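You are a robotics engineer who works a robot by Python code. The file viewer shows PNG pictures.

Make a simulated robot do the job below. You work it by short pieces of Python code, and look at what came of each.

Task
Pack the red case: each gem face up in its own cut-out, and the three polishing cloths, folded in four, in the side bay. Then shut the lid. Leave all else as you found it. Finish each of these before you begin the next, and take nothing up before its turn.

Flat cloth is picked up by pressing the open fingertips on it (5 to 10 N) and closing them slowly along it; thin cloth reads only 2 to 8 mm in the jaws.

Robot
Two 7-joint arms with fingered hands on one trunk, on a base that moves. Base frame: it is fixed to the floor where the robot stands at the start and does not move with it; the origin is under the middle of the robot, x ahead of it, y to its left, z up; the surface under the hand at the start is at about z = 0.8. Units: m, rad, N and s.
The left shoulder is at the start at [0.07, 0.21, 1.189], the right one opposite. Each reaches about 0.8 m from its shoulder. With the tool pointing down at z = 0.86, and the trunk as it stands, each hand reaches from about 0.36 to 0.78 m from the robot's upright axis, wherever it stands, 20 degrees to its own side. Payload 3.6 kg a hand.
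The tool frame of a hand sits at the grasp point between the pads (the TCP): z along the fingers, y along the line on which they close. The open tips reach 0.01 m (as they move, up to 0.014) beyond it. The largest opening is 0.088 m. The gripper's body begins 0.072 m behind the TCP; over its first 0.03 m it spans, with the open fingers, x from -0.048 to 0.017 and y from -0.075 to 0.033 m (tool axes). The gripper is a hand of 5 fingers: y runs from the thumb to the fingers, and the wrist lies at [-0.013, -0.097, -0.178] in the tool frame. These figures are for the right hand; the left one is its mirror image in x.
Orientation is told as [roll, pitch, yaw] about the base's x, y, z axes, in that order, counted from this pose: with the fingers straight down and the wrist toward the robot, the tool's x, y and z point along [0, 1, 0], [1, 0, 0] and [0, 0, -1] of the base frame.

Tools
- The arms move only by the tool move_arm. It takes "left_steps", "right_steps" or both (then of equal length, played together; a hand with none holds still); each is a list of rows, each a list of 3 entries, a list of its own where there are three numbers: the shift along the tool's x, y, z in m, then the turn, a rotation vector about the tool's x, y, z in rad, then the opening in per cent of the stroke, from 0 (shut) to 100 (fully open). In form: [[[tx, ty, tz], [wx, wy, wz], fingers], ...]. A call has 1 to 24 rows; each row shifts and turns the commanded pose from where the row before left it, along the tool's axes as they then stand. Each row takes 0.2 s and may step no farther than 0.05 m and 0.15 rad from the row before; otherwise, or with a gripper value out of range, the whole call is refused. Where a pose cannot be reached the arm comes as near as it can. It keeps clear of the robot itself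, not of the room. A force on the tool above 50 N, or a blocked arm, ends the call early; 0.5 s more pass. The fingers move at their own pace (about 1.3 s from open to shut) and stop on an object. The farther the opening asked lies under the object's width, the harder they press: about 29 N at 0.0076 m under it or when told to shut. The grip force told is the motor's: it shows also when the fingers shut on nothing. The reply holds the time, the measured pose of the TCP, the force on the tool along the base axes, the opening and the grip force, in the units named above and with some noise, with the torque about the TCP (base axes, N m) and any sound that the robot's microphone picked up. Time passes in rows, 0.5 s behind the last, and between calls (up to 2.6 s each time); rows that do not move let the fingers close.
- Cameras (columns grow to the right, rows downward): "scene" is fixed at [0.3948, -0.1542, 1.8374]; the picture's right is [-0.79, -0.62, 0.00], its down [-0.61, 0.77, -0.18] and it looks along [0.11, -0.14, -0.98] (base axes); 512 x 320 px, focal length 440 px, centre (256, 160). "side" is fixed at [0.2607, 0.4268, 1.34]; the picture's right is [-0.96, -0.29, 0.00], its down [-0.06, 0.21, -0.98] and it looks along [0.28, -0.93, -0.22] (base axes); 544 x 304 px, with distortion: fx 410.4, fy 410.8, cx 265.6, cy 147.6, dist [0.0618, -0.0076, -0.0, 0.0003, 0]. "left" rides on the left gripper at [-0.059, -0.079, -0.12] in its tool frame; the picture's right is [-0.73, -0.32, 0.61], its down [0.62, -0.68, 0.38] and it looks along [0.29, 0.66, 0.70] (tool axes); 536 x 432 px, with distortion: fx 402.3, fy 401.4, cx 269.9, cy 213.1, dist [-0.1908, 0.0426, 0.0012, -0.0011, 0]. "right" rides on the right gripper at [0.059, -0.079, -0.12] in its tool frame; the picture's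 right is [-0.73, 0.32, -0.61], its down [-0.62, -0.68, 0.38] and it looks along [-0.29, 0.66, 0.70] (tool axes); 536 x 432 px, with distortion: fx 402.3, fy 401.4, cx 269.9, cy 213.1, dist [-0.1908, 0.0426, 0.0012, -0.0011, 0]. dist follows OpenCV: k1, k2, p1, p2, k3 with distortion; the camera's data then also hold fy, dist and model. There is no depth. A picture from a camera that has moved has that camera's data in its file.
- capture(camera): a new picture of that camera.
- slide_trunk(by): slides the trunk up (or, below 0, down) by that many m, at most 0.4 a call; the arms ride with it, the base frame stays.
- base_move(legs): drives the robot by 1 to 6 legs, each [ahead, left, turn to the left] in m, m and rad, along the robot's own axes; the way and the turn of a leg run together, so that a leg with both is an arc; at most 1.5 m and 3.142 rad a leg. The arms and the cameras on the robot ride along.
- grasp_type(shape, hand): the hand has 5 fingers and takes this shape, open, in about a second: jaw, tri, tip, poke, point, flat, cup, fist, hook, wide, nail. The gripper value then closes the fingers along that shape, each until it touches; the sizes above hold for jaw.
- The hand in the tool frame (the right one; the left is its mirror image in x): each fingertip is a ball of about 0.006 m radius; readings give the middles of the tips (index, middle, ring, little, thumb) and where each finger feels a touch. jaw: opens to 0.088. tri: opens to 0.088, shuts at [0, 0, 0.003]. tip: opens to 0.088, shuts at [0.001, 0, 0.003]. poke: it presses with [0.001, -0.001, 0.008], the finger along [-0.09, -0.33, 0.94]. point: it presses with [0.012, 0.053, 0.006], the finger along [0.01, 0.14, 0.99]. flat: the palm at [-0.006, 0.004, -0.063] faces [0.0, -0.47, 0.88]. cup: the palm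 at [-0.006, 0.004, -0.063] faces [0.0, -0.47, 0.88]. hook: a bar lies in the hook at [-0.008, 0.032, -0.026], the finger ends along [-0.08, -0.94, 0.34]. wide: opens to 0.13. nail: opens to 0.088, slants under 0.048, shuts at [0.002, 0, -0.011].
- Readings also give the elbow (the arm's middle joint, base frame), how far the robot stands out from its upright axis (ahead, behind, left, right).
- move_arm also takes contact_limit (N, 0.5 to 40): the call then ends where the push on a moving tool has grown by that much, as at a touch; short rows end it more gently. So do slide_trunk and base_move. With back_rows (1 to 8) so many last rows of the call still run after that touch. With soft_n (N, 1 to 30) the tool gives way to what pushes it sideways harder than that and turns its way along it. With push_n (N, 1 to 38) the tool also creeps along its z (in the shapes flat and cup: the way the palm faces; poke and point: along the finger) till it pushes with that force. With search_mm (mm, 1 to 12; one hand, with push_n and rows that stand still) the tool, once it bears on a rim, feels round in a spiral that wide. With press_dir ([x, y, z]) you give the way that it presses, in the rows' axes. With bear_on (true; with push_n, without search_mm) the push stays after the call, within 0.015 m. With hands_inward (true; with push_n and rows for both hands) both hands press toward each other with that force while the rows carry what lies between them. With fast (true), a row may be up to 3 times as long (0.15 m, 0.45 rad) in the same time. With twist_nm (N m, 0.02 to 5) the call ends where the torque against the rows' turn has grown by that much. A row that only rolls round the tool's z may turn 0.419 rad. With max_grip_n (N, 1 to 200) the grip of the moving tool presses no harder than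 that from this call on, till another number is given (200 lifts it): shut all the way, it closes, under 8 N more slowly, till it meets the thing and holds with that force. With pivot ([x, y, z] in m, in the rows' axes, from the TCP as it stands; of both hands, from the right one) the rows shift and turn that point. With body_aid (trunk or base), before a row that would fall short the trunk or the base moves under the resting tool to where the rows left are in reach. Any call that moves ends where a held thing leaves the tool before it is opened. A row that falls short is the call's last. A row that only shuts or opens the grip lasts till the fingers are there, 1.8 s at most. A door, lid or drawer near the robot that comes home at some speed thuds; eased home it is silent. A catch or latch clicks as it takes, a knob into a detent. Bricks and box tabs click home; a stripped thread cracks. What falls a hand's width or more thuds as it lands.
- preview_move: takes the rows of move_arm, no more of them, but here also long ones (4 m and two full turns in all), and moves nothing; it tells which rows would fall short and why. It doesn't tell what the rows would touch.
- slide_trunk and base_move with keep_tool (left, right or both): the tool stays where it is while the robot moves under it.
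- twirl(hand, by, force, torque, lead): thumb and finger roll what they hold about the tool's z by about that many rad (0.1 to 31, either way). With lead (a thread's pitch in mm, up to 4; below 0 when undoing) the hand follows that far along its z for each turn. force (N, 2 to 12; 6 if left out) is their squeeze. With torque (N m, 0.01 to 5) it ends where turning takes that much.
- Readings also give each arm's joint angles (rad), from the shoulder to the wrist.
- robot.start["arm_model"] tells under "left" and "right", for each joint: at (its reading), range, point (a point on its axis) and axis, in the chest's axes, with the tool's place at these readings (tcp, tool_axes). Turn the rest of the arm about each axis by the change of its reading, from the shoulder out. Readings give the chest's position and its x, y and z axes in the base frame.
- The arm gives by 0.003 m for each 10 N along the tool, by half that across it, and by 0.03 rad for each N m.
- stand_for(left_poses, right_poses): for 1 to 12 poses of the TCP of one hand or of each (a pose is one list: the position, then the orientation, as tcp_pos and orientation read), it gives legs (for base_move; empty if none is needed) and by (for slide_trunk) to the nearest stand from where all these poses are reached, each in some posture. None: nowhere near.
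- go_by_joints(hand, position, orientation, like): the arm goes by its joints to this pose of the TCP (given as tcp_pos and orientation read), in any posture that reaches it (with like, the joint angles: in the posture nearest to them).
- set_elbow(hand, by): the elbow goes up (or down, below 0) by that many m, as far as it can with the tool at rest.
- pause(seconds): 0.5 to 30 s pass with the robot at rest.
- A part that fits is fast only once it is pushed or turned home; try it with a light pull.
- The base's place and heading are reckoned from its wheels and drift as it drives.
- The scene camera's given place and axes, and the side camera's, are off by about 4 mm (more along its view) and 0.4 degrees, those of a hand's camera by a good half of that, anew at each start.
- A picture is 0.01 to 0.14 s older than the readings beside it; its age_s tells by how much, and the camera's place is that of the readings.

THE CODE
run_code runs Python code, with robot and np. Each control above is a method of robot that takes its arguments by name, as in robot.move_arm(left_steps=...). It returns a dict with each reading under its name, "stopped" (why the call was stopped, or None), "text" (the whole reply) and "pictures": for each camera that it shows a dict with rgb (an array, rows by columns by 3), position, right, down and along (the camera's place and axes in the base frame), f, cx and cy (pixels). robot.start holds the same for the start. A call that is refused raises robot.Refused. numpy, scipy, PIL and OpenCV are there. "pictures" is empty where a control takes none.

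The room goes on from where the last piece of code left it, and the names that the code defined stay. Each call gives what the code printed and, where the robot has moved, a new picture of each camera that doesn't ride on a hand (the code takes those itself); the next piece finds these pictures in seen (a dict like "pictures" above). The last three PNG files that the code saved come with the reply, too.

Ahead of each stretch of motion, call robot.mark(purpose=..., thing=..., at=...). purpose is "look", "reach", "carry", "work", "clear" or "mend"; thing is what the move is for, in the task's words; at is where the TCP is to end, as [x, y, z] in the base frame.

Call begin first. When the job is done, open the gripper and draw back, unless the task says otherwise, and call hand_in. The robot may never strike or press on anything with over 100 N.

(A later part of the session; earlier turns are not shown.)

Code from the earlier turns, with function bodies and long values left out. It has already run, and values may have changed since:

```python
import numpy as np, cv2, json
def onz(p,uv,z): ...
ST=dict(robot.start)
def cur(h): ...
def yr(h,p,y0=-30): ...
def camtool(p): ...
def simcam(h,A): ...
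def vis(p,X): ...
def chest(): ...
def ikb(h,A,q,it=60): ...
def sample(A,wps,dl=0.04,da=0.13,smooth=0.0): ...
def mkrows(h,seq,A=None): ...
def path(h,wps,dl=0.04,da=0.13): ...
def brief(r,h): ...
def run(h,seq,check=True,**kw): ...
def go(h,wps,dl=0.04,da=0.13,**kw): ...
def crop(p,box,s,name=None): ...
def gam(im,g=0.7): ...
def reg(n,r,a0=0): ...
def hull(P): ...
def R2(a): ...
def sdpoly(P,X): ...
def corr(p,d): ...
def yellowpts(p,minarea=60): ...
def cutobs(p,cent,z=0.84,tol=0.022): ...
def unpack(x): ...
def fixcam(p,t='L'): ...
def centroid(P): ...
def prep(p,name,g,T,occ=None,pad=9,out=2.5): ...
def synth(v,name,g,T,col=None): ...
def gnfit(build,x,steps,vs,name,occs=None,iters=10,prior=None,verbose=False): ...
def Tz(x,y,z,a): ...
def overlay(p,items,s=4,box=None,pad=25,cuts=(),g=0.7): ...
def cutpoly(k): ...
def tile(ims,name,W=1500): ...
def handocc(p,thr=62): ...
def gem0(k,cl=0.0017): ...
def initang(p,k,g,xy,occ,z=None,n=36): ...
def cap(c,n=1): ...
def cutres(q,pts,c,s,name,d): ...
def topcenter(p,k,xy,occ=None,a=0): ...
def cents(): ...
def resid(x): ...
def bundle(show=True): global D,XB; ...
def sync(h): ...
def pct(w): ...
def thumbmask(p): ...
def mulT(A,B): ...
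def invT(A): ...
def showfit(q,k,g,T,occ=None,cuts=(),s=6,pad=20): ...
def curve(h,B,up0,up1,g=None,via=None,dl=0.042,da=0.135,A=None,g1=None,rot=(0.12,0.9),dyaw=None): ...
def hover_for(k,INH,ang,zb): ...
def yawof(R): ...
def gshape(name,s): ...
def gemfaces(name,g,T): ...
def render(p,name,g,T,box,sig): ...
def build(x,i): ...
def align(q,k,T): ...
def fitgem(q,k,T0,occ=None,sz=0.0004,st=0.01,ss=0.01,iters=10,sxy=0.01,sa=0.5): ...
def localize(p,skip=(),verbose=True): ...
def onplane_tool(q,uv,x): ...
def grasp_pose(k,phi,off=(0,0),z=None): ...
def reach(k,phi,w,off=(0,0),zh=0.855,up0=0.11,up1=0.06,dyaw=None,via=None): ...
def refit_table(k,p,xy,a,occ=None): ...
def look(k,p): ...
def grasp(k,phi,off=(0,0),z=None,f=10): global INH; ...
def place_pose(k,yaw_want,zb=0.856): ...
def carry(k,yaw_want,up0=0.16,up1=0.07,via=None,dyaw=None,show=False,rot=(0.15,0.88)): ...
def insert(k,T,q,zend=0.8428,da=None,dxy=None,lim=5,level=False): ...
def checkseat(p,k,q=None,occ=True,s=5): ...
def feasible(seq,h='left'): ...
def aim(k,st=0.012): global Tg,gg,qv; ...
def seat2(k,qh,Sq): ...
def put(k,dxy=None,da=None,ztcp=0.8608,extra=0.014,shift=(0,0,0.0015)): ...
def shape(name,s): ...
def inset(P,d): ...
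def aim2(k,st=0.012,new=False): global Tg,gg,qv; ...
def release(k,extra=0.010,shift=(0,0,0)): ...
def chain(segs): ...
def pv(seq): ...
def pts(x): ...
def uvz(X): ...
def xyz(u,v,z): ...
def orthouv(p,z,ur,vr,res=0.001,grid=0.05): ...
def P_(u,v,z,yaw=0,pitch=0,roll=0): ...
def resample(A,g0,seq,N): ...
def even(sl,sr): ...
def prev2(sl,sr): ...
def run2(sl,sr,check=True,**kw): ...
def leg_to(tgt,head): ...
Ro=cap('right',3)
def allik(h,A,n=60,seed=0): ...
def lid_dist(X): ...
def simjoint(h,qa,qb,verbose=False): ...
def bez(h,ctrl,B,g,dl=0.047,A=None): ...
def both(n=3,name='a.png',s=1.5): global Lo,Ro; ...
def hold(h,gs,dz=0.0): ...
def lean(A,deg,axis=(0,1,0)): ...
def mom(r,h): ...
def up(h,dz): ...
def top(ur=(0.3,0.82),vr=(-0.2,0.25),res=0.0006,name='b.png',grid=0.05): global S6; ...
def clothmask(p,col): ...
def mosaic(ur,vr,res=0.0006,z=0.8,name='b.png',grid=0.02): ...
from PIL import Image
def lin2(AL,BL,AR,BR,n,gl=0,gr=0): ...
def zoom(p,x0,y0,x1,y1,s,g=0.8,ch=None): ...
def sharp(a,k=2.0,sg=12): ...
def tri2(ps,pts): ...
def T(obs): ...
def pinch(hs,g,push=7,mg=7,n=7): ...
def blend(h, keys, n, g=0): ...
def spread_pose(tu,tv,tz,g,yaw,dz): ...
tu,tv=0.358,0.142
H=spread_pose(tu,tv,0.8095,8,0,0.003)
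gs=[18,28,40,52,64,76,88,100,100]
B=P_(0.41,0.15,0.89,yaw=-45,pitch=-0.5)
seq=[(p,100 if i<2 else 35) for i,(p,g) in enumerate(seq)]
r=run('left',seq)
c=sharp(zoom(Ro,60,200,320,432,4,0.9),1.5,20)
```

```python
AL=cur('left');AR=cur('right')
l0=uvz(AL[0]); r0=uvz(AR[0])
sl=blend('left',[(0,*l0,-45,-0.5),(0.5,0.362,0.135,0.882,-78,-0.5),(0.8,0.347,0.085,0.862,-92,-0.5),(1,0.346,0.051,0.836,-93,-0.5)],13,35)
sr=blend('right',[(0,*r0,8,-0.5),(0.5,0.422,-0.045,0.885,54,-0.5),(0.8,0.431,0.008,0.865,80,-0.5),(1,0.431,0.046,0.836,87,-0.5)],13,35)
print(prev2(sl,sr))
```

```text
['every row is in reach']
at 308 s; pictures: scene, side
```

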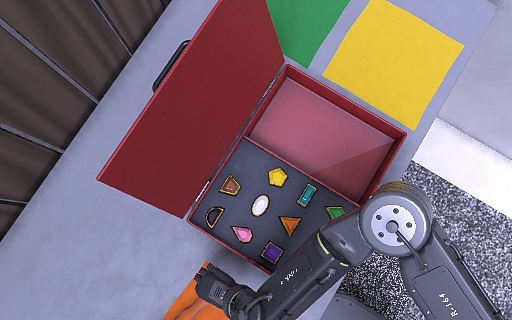

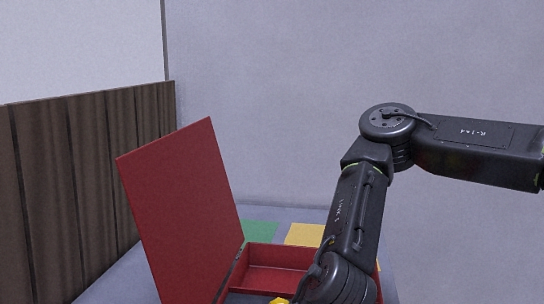

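```python
from scipy.spatial import cKDTree
def handpts(h,g=35):
    def box(xr,yr,zr,d=0.008):
        return np.array(np.meshgrid(*[np.linspace(a,b,max(2,int((b-a)/d)+1)) for a,b in (xr,yr,zr)])).reshape(3,-1).T
    def sph(c,r):
        v=np.random.RandomState(0).randn(150,3); return np.array(c)+r*v/np.linalg.norm(v,axis=1)[:,None]
    f=g/100
    Pp=np.vstack([box((-0.048,0.02),(-0.075,0.033),(-0.109,-0.072)),box((-0.046,0.016),(0.0+0.04*f,0.038+0.024*f),(-0.072,-0.005)),box((-0.03,0.012),(0.0+0.04*f,0.015+0.043*f),(-0.01,0.009)),box((-0.012,0.02),(-0.044-0.013*f,-0.04*f),(-0.072,0.009)),sph((0.059,-0.079,-0.12),0.024),sph((-0.013,-0.097,-0.178),0.045),sph((-0.013,-0.06,-0.13),0.035)])
    if h=='left': Pp=Pp*np.array([-1,1,1])
    return Pp
def gap(sl,sr):
    out=[]
    for (A,g),(B,g2) in zip(sl,sr):
        a=handpts('left',g)@A[1].T+A[0]; b=handpts('right',g2)@B[1].T+B[0]
        out.append(cKDTree(a).query(b)[0].min())
    return np.round(out,3)
print(gap(sl,sr))
```

```text
[0.13  0.125 0.122 0.12  0.114 0.105 0.092 0.067 0.041 0.026 0.021 0.019 0.017]
at 308 s; pictures: none, as the robot has not moved
```

```python
robot.mark(purpose='reach',thing='orange polishing cloth (second fold)',at=list(map(float,xyz(0.431,0.046,0.812))))
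r=run2(sl,sr)
both(2)
mosaic((0.28,0.54),(-0.12,0.24),0.0005,z=0.803)
```

```text
left uvz [0.346 0.052 0.836] err [-0.1  0.6  0.1] rpy [ -0.1  -0.4 -86.3] F [0.2, 0.7, 0.3] w 0.0304 gf 0.0 elbow [0.224 0.375 1.138] touch None
right uvz [0.431 0.046 0.837] err [-0.3 -0.4  0.8] rpy [-0.3 -0.4 93.3] F [2.4, 0.3, 0.9] w 0.0308 gf 0.0 elbow [ 0.241 -0.245  1.119] touch None
t 311.1 stop None ['stands out: [0.61, 0.27, 0.42, 0.35]']
at 311 s; pictures: scene, side, a.png, b.png
```

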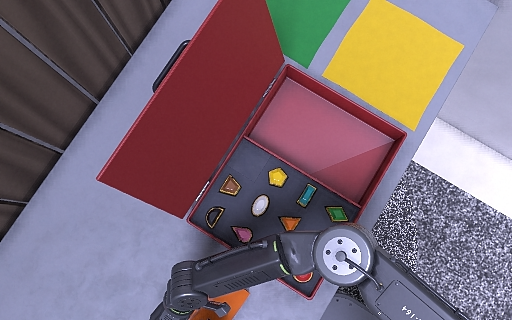

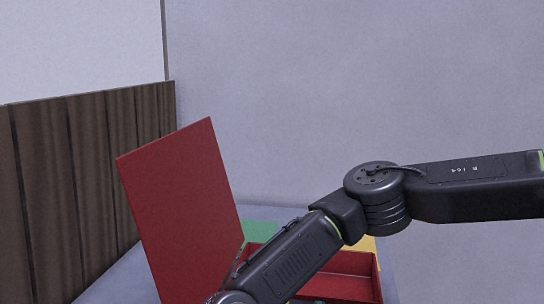

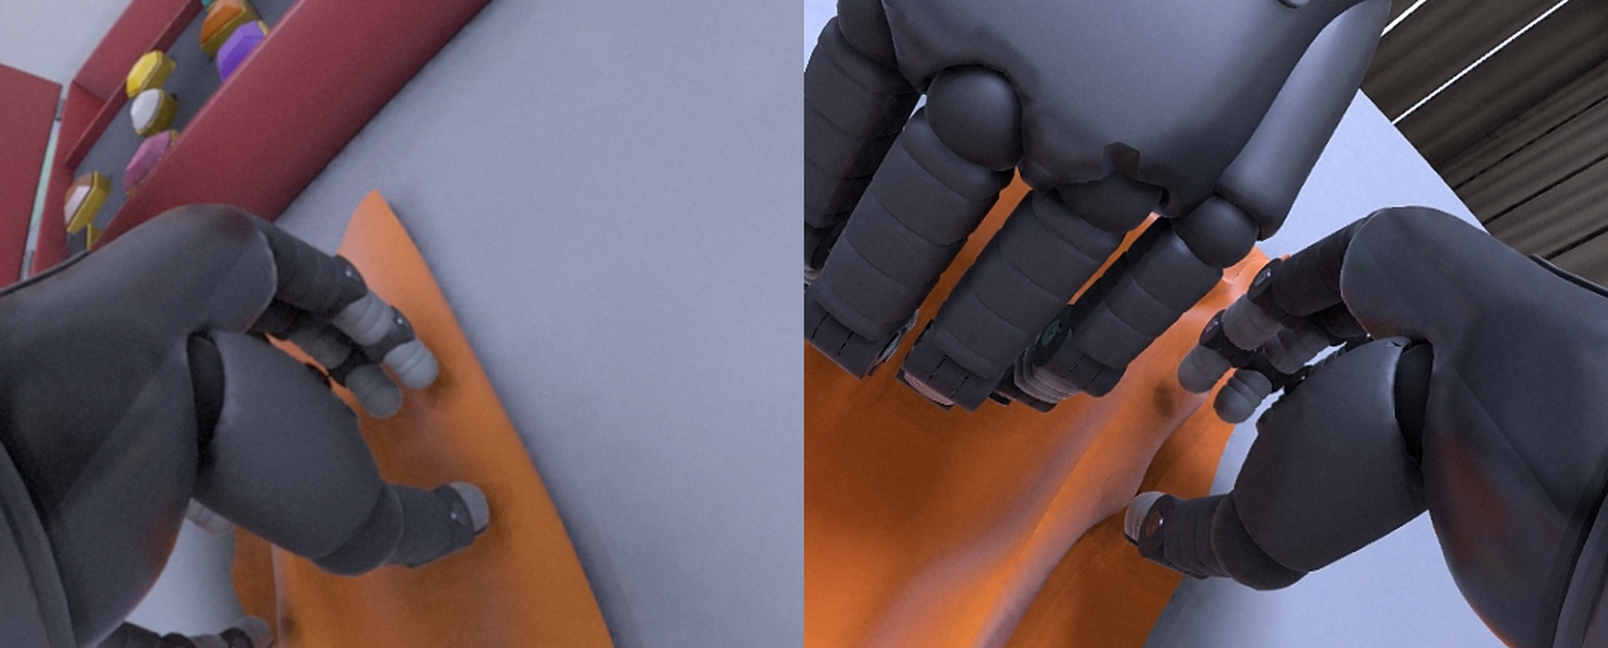

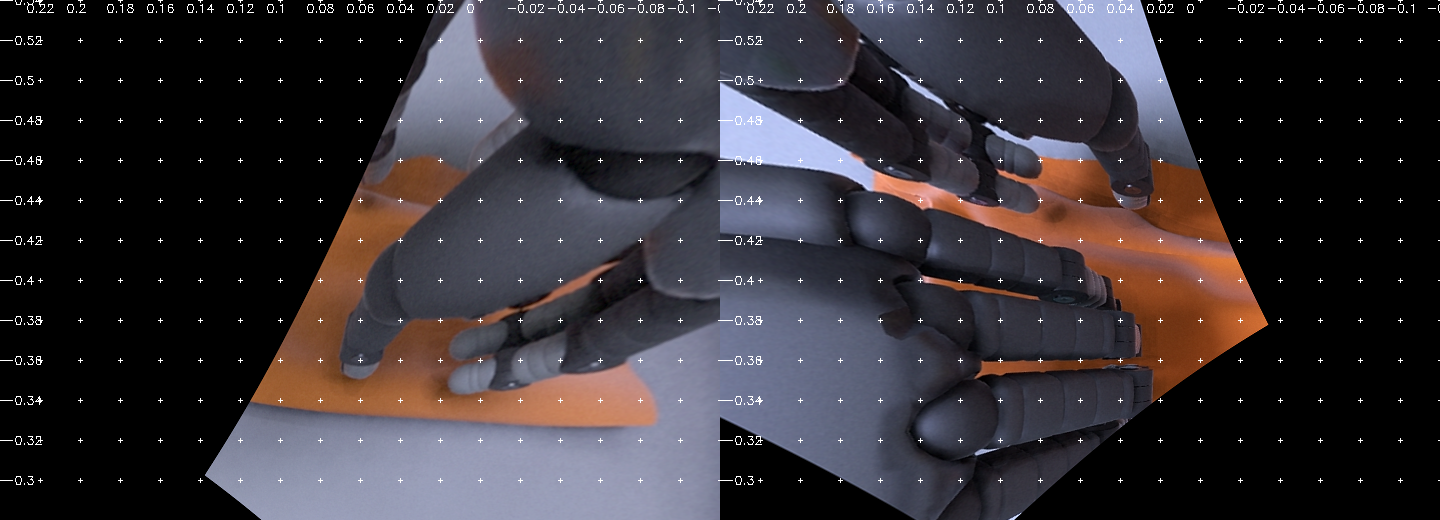

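```python
sl=[(P_(0.344,0.050,z,yaw=-93,pitch=-0.5),35) for z in (0.824,0.8135)]
sr=[(P_(0.425,0.044,z,yaw=87,pitch=-0.5),35) for z in (0.824,0.8135)]
r=run2(sl,sr)
r=pinch(['left','right'],35,push=8)
both(2)
```

```text
left uvz [0.344 0.05  0.813] err [ 0.1  0.4 -0.3] rpy [  0.   -0.5 -86.3] F [0.1, 0.1, 0.3] w 0.0304 gf 0.0 elbow [0.224 0.37  1.123] touch None
right uvz [0.425 0.044 0.814] err [-0.2 -0.3  0.5] rpy [-0.1 -0.5 93.3] F [2.3, -0.1, 1.3] w 0.0308 gf 0.0 elbow [ 0.238 -0.244  1.105] touch None
t 312.1 stop None ['stands out: [0.61, 0.27, 0.41, 0.35]']
left pressed None [0.344 0.05  0.811] [-2.1, 0.6, 9.7] [[-0.0051, 0.0209, 0.0029], [0.0104, 0.0212, 0.0027], [0.023, 0.0221, 0.0009], [0.0362, 0.0227, -0.0091], [-0.0012, -0.0218, 0.0016]]
right pressed None [0.424 0.044 0.811] [2.3, -0.7, 6.4] [[0.0048, 0.0203, 0.0039], [-0.0093, 0.0202, 0.0037], [-0.0221, 0.0221, -0.0002], [-0.0368, 0.0228, -0.0118], [-0.0002, -0.0231, 0.0014]]
left shut None [0.344 0.051 0.811] [0.8, 1.5, 9.8] 0.0 7.2 gaps [0.016 0.013] [[-0.0045, 0.0081, 0.0032], [0.0099, 0.0013, 0.0038], [0.0227, -0.0009, -0.0002], [0.0365, 0.0005, -0.0114], [-0.0006, -0.0071, 0.003]]
right shut None [0.425 0.044 0.812] [1.1, -1.3, 7.9] 0.0 7.3 gaps [0.012 0.017] [[0.0046, 0.0017, 0.0027], [-0.009, 0.0044, 0.0036], [-0.0224, -0.0017, 0.0003], [-0.0366, -0.0005, -0.0098], [0.0, -0.0095, 0.0041]]
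at 316 s; pictures: scene, side, a.png
```

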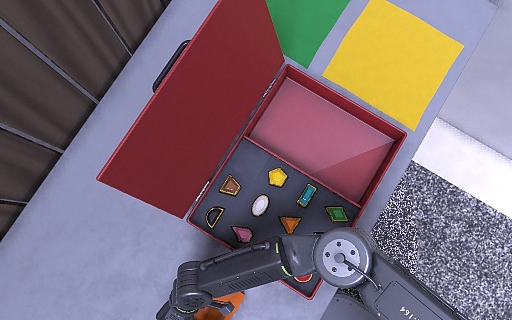

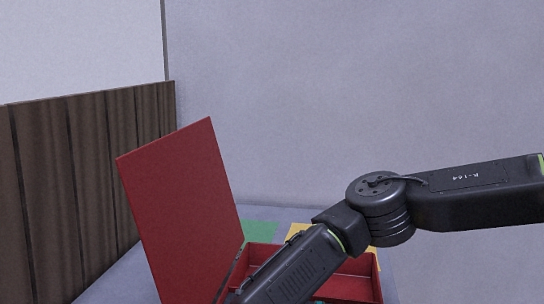

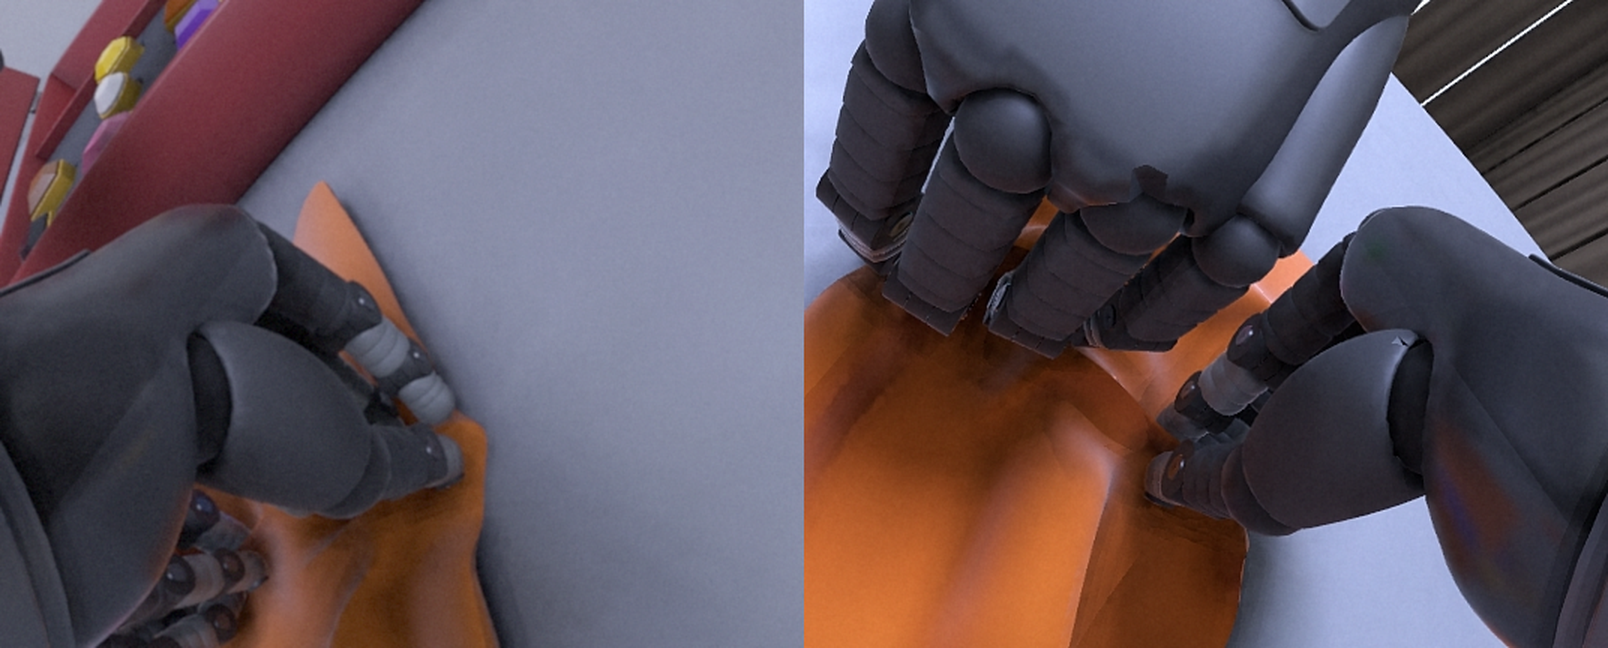

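```python
zs=(0.818,0.827,0.838,0.850,0.863)
sl=[(P_(0.344,0.050,z,yaw=-93,pitch=-0.5),0) for z in zs]
sr=[(P_(0.425,0.044,z,yaw=87,pitch=-0.5),0) for z in zs]
robot.mark(purpose='work',thing='orange polishing cloth (second fold)',at=list(map(float,xyz(0.425,0.044,0.95))))
r=run2(sl,sr)
both(2)
```

```text
left uvz [0.344 0.05  0.859] err [-0.1 -0.4 -4. ] rpy [  0.   -0.5 -86.8] F [0.0, 0.3, -0.3] w 0.0 gf 6.8 elbow [0.223 0.381 1.146] touch None
right uvz [0.425 0.044 0.86 ] err [ 0.  -0.3 -3.3] rpy [ 0.1 -0.6 93.6] F [1.1, 0.9, 0.2] w 0.0 gf 7.1 elbow [ 0.241 -0.257  1.129] touch None
t 317.3 stop None ['stands out: [0.61, 0.27, 0.42, 0.36]']
at 317 s; pictures: scene, side, a.png
```

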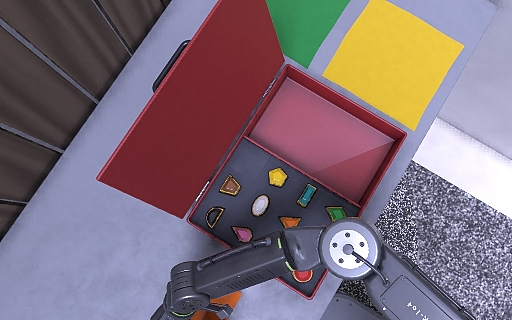

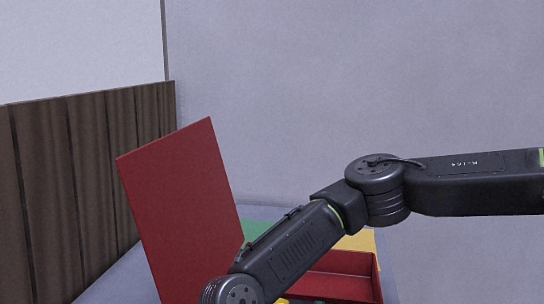

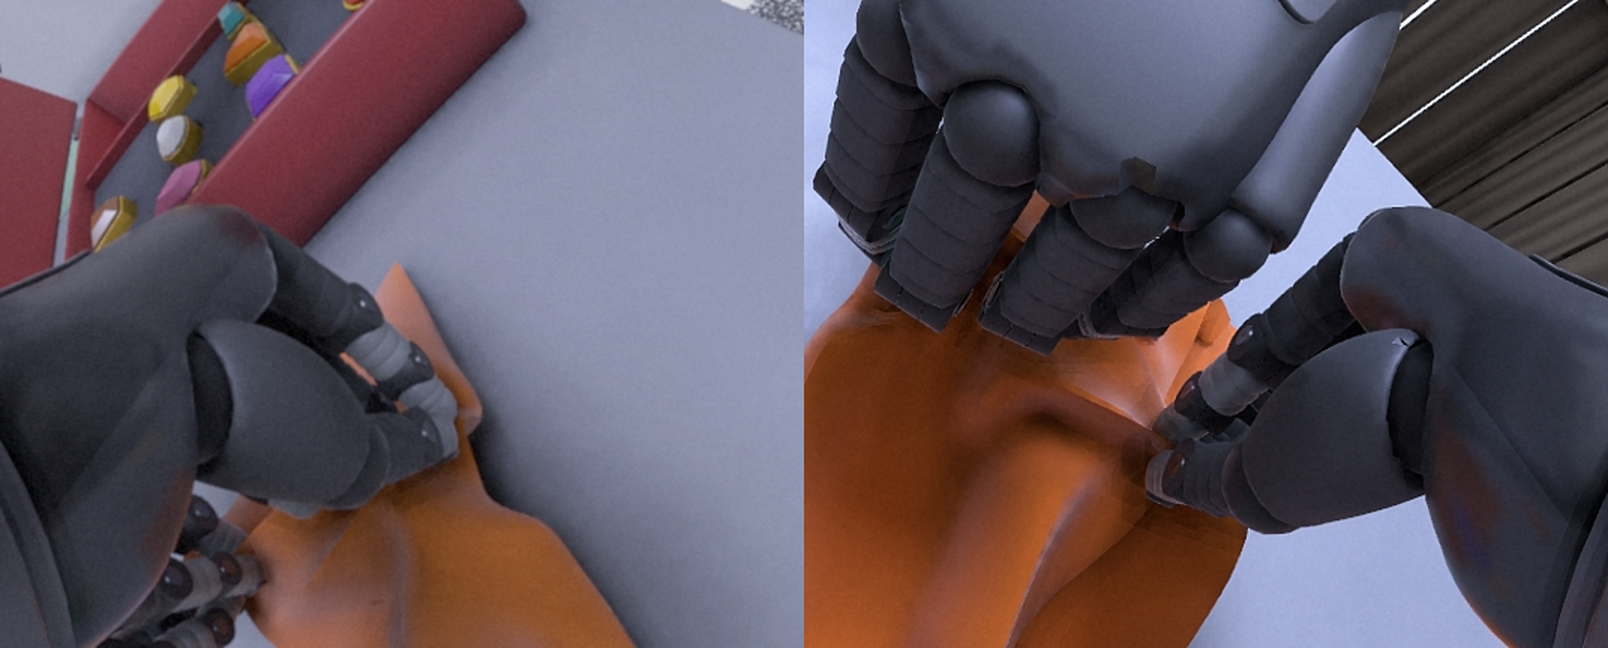

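```python
print(ST['left_fingertips'],ST['right_fingertips'])
Lz=cap('left',4); Rz=cap('right',3)
c=sharp(zoom(Lz,140,150,460,432,4,0.6),1.2,20); Image.fromarray(c).save('c.png')
a=sharp(zoom(Rz,0,140,330,432,4,0.6),1.2,20); Image.fromarray(a).save('a.png')
top((0.25,0.55),(-0.2,0.2),0.0005)
```

```text
[[-0.0045, 0.006, 0.0036], [0.0099, 0.0013, 0.0038], [0.0227, -0.0009, -0.0002], [0.0359, 0.0009, -0.0102], [-0.001, -0.0006, 0.0019]] [[0.004, 0.0024, 0.003], [-0.009, 0.0044, 0.0036], [-0.0224, -0.0017, 0.0003], [-0.0366, -0.0005, -0.0098], [0.0006, -0.0092, 0.004]]
at 317 s; pictures: c.png, a.png, b.png
```

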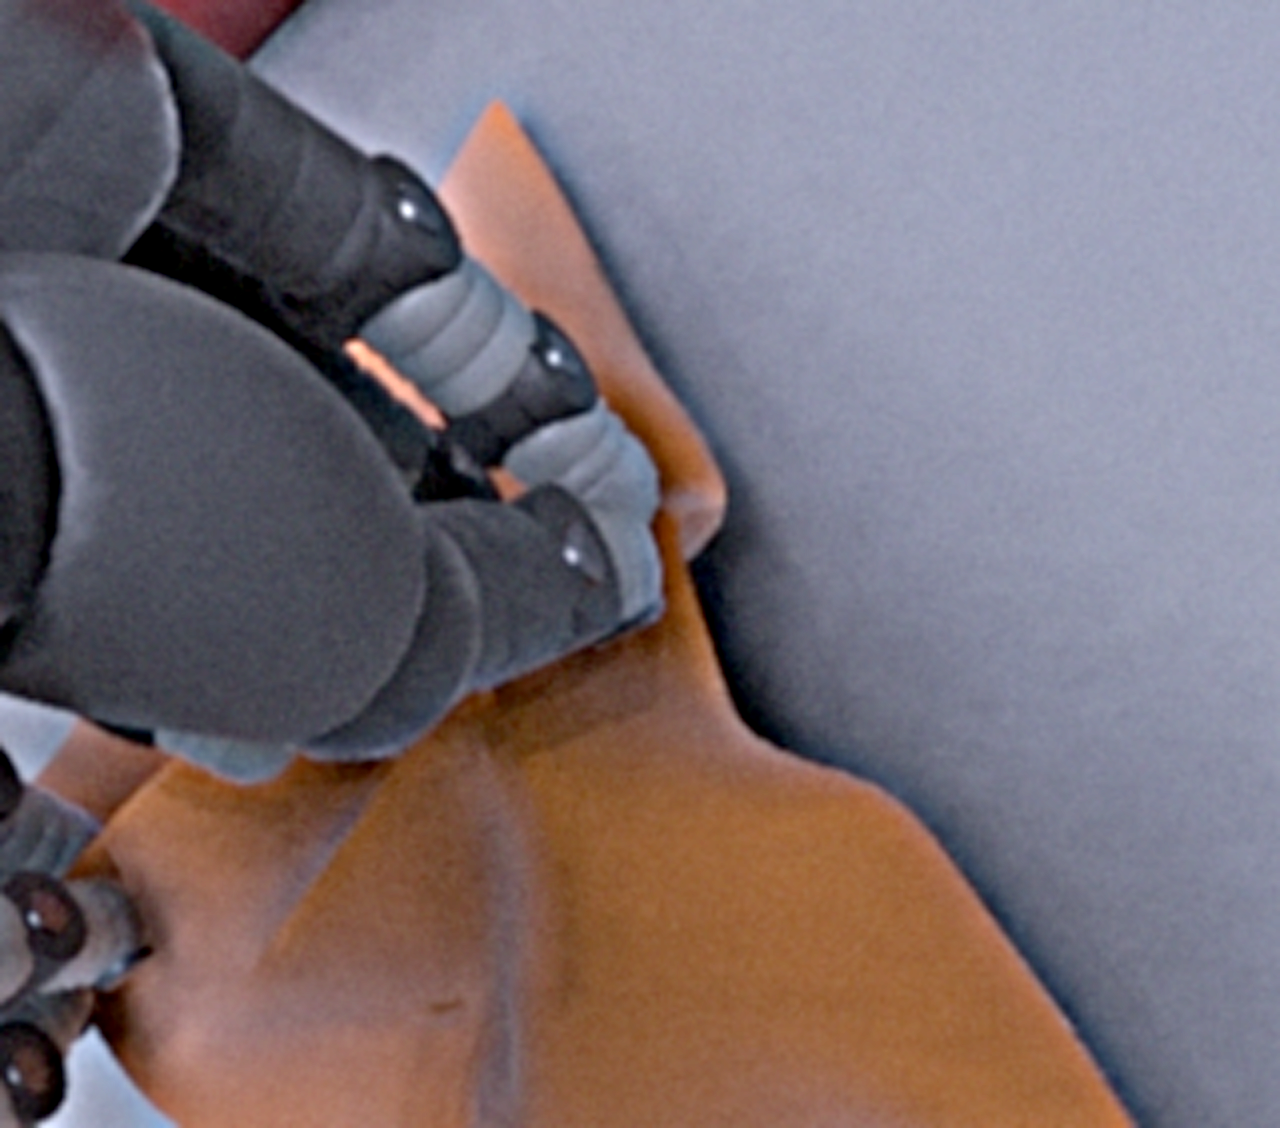

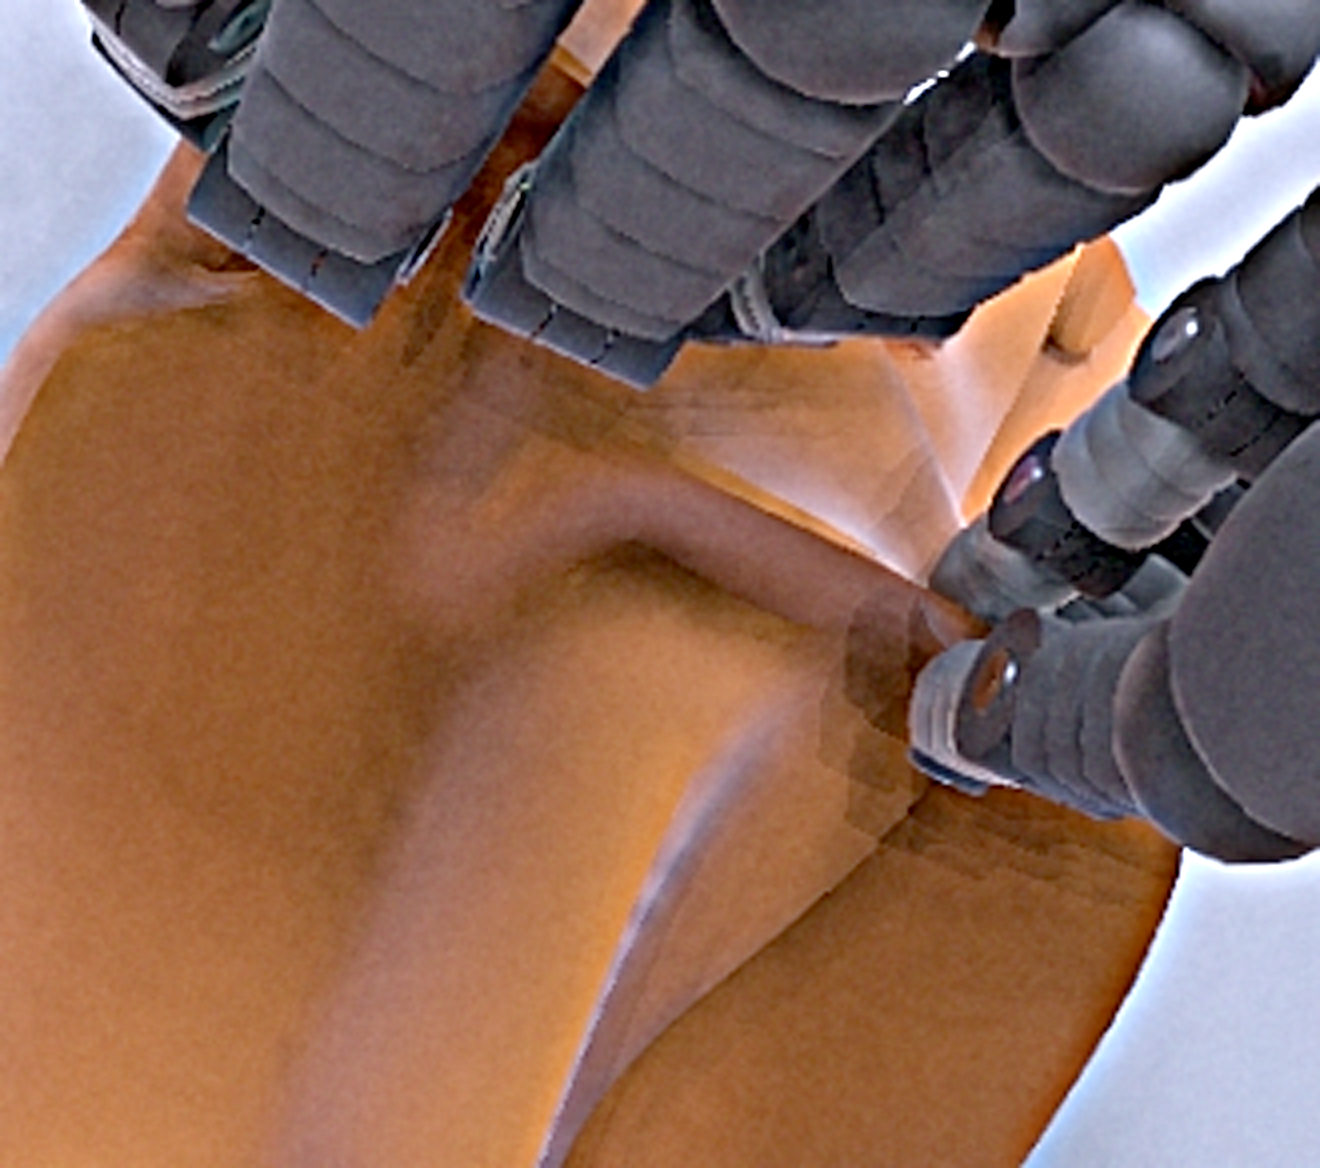

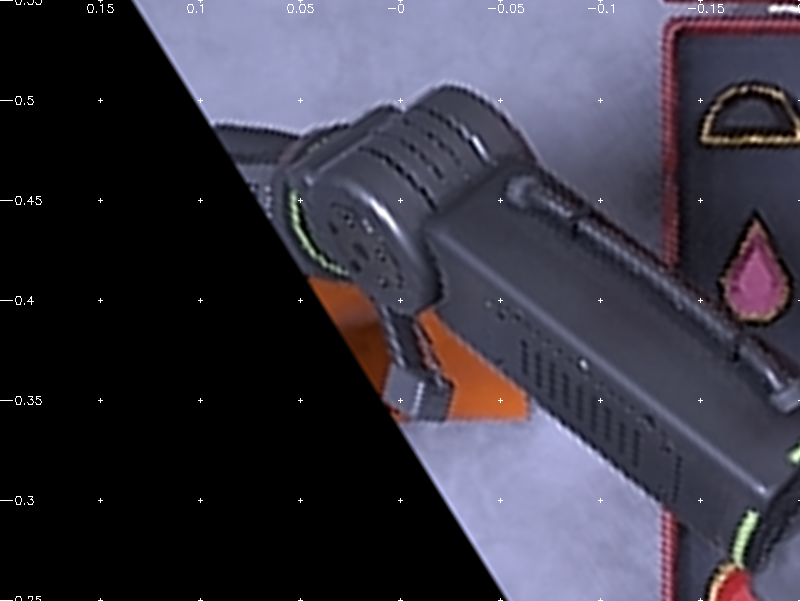

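```python
zs=(0.88,0.90,0.92,0.94)
sl=[(P_(0.344,0.050,z,yaw=-93,pitch=-0.5),0) for z in zs]
sr=[(P_(0.425,0.044,z,yaw=87,pitch=-0.5),0) for z in zs]
r=run2(sl,sr)
both(2)
top((0.25,0.55),(-0.2,0.2),0.0005)
```

```text
left uvz [0.344 0.05  0.936] err [ 0.2 -0.5 -4.2] rpy [  0.1  -0.5 -86.8] F [0.5, 0.1, -0.5] w 0.0 gf 6.8 elbow [0.22  0.391 1.192] touch None
right uvz [0.425 0.044 0.937] err [ 0.5 -0.2 -3.3] rpy [ 0.1 -0.6 93.6] F [1.6, 0.3, 0.6] w 0.0 gf 6.5 elbow [ 0.242 -0.271  1.174] touch None
t 318.6 stop None ['stands out: [0.61, 0.27, 0.43, 0.37]']
at 321 s; pictures: scene, side, a.png, b.png
```

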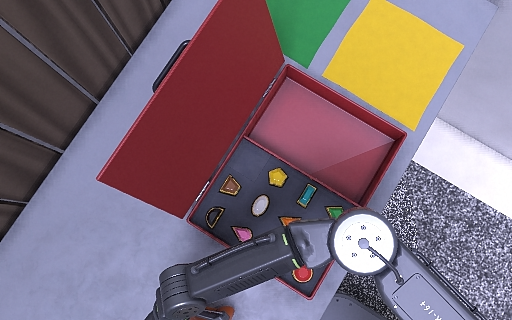

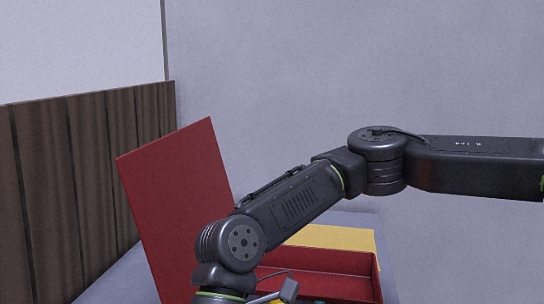

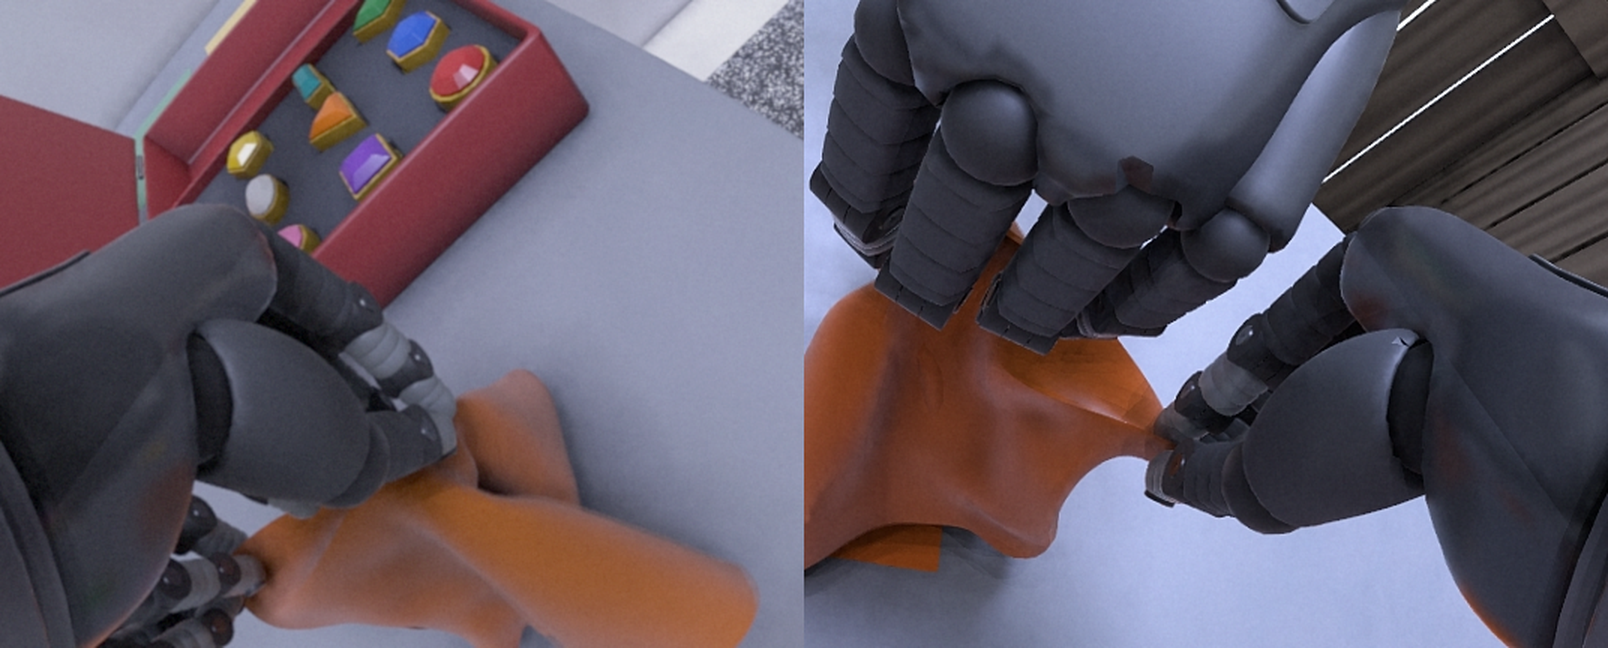

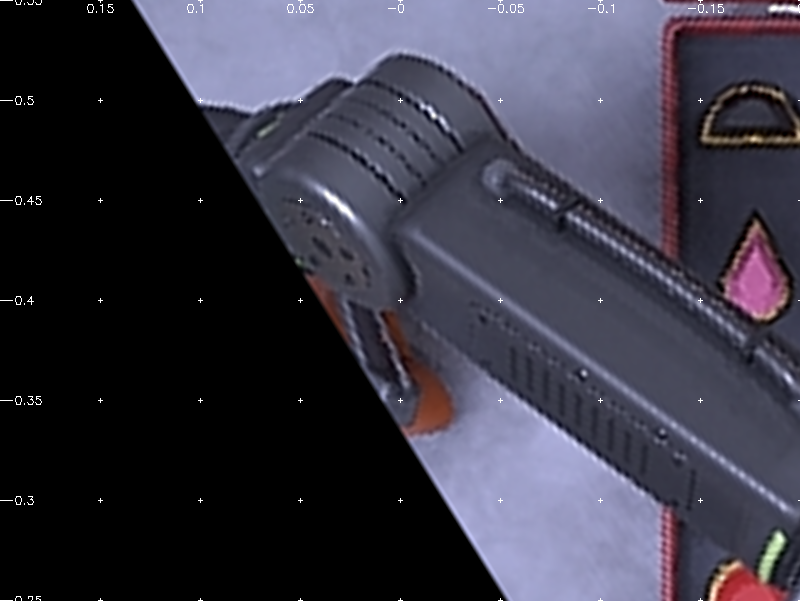

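```python
print(ST['left_fingertips'],ST['right_fingertips'])
Lz=cap('left',3); Rz=cap('right',3)
c=sharp(zoom(Lz,120,220,536,432,3.5,0.7),1.0,20); Image.fromarray(c).save('c.png')
a=sharp(zoom(Rz,0,140,330,432,4,0.6),1.0,20); Image.fromarray(a).save('a.png')
Rf=fixcam(Rz,'R');Lf=fixcam(Lz,'L')
print(uvz(onz(Rf,(90,380),0.801)),uvz(onz(Rf,(20,372),0.801)),uvz(onz(Rf,(90,352),0.801)))
print(uvz(onz(Lf,(350,248),0.81)),uvz(onz(Lf,(385,335),0.81)),uvz(onz(Lf,(500,390),0.86)),uvz(onz(Lf,(500,390),0.89)))
```

```text
[[-0.0064, 0.0074, 0.0028], [0.0089, 0.0008, 0.0027], [0.0227, -0.0009, -0.0002], [0.0359, 0.0009, -0.0102], [-0.002, -0.0003, 0.0018]] [[0.004, 0.0024, 0.003], [-0.009, 0.0044, 0.0036], [-0.0224, -0.0017, 0.0003], [-0.0366, -0.0005, -0.0098], [0.0006, -0.0092, 0.004]]
Traceback (most recent call last):
  File "code149", line 6, in <module>
    print(uvz(onz(Rf,(90,380),0.801)),uvz(onz(Rf,(20,372),0.801)),uvz(onz(Rf,(90,352),0.801)))
          ~~~^^^^^^^^^^^^^^^^^^^^^^^^
  File "code73", line 3, in uvz
    def uvz(X): X=np.array(X,float); return np.r_[R2(-TH)@X[:2],X[2]]
                                                  ~~~~~~~^~~~~~
ValueError: matmul: Input operand 1 has a mismatch in its core dimension 0, with gufunc signature (n?,k),(k,m?)->(n?,m?) (size 1 is different from 2)
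at 321 s; pictures: c.png, a.png
```

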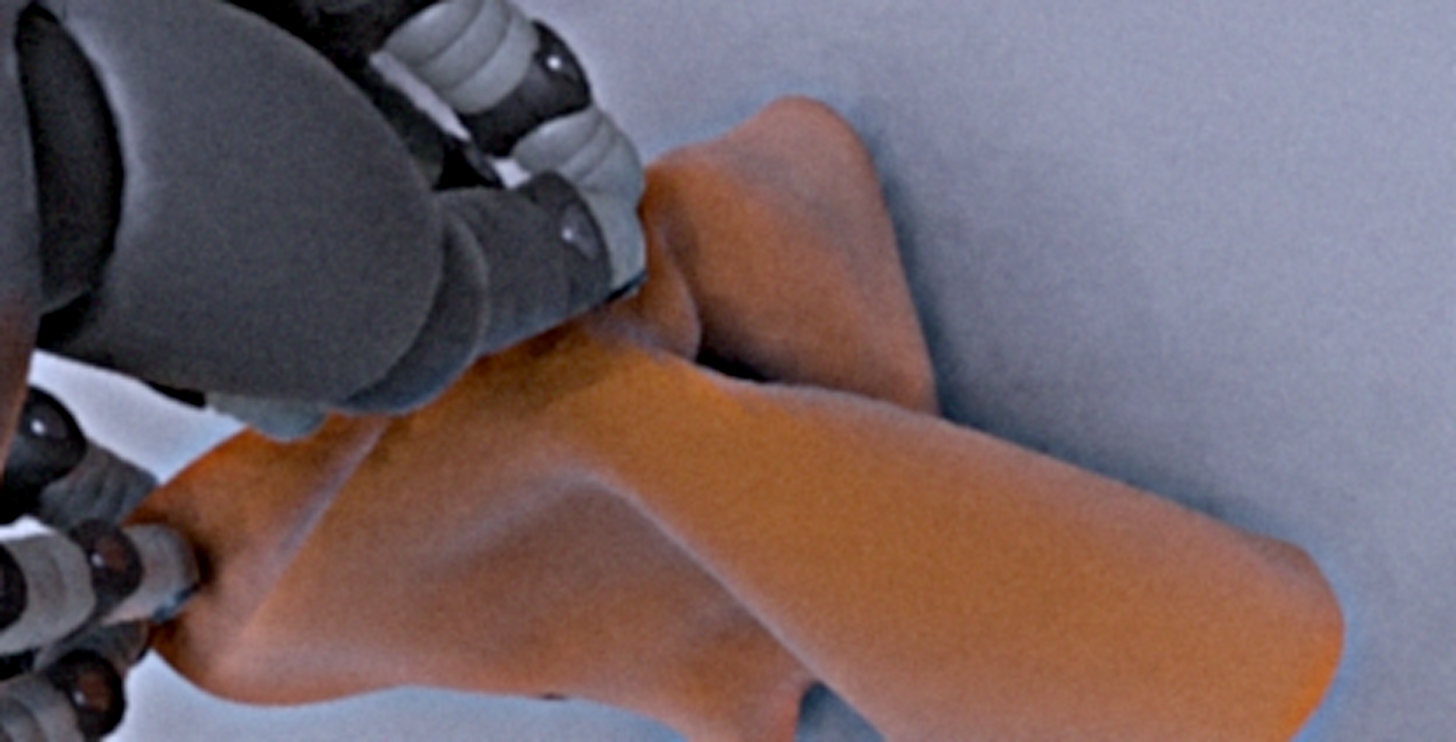

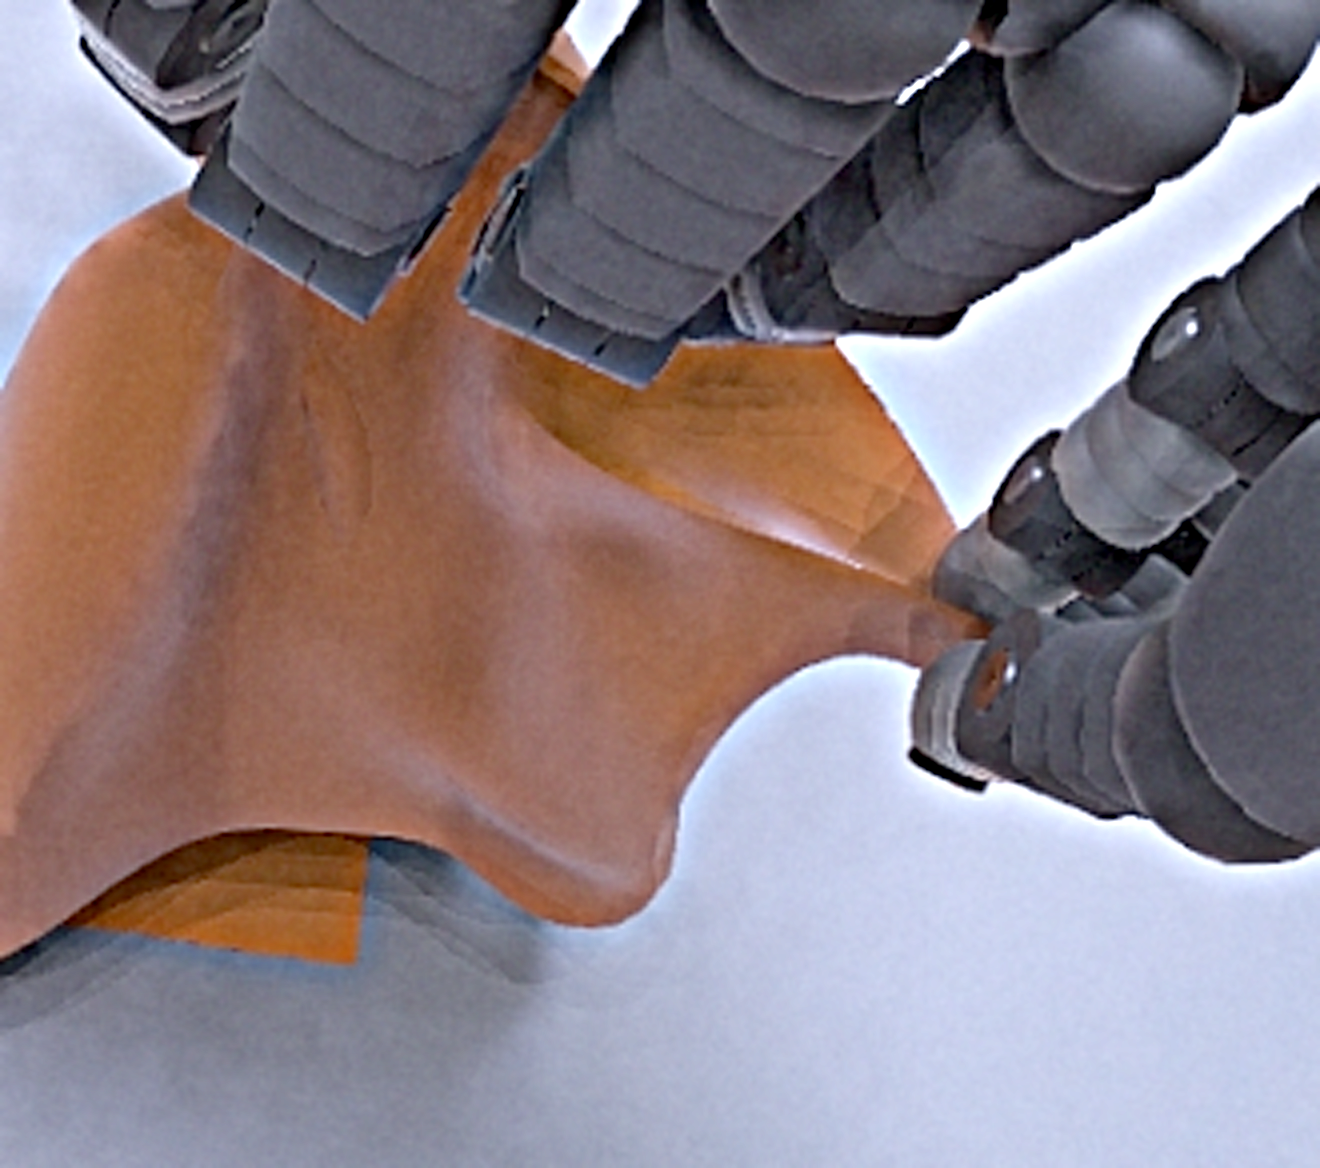

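```python
prof=[(-0.008,0.928),(-0.018,0.914),(-0.028,0.900),(-0.037,0.886),(-0.045,0.872),(-0.051,0.858)]
sl=[(P_(0.344+du,0.050,z,yaw=-93,pitch=-0.5),0) for du,z in prof]
sr=[(P_(0.425+du,0.044,z,yaw=87,pitch=-0.5),0) for du,z in prof]
robot.mark(purpose='mend',thing='orange polishing cloth',at=list(map(float,xyz(0.365,0.044,0.82))))
r=run2(sl,sr)
both(2)
top((0.2,0.55),(-0.2,0.2),0.0005)
```

```text
left uvz [0.293 0.051 0.854] err [ 0.1  0.6 -3.7] rpy [  0.   -0.5 -86.8] F [0.6, -0.3, -0.4] w 0.0 gf 6.8 elbow [0.219 0.392 1.163] touch None
right uvz [0.375 0.044 0.855] err [ 0.8 -0.2 -2.6] rpy [ 0.2 -0.6 93.6] F [2.0, 0.6, 0.5] w 0.0 gf 6.9 elbow [ 0.236 -0.282  1.146] touch None
t 323.0 stop None ['stands out: [0.56, 0.27, 0.43, 0.39]']
at 323 s; pictures: scene, side, a.png, b.png
```

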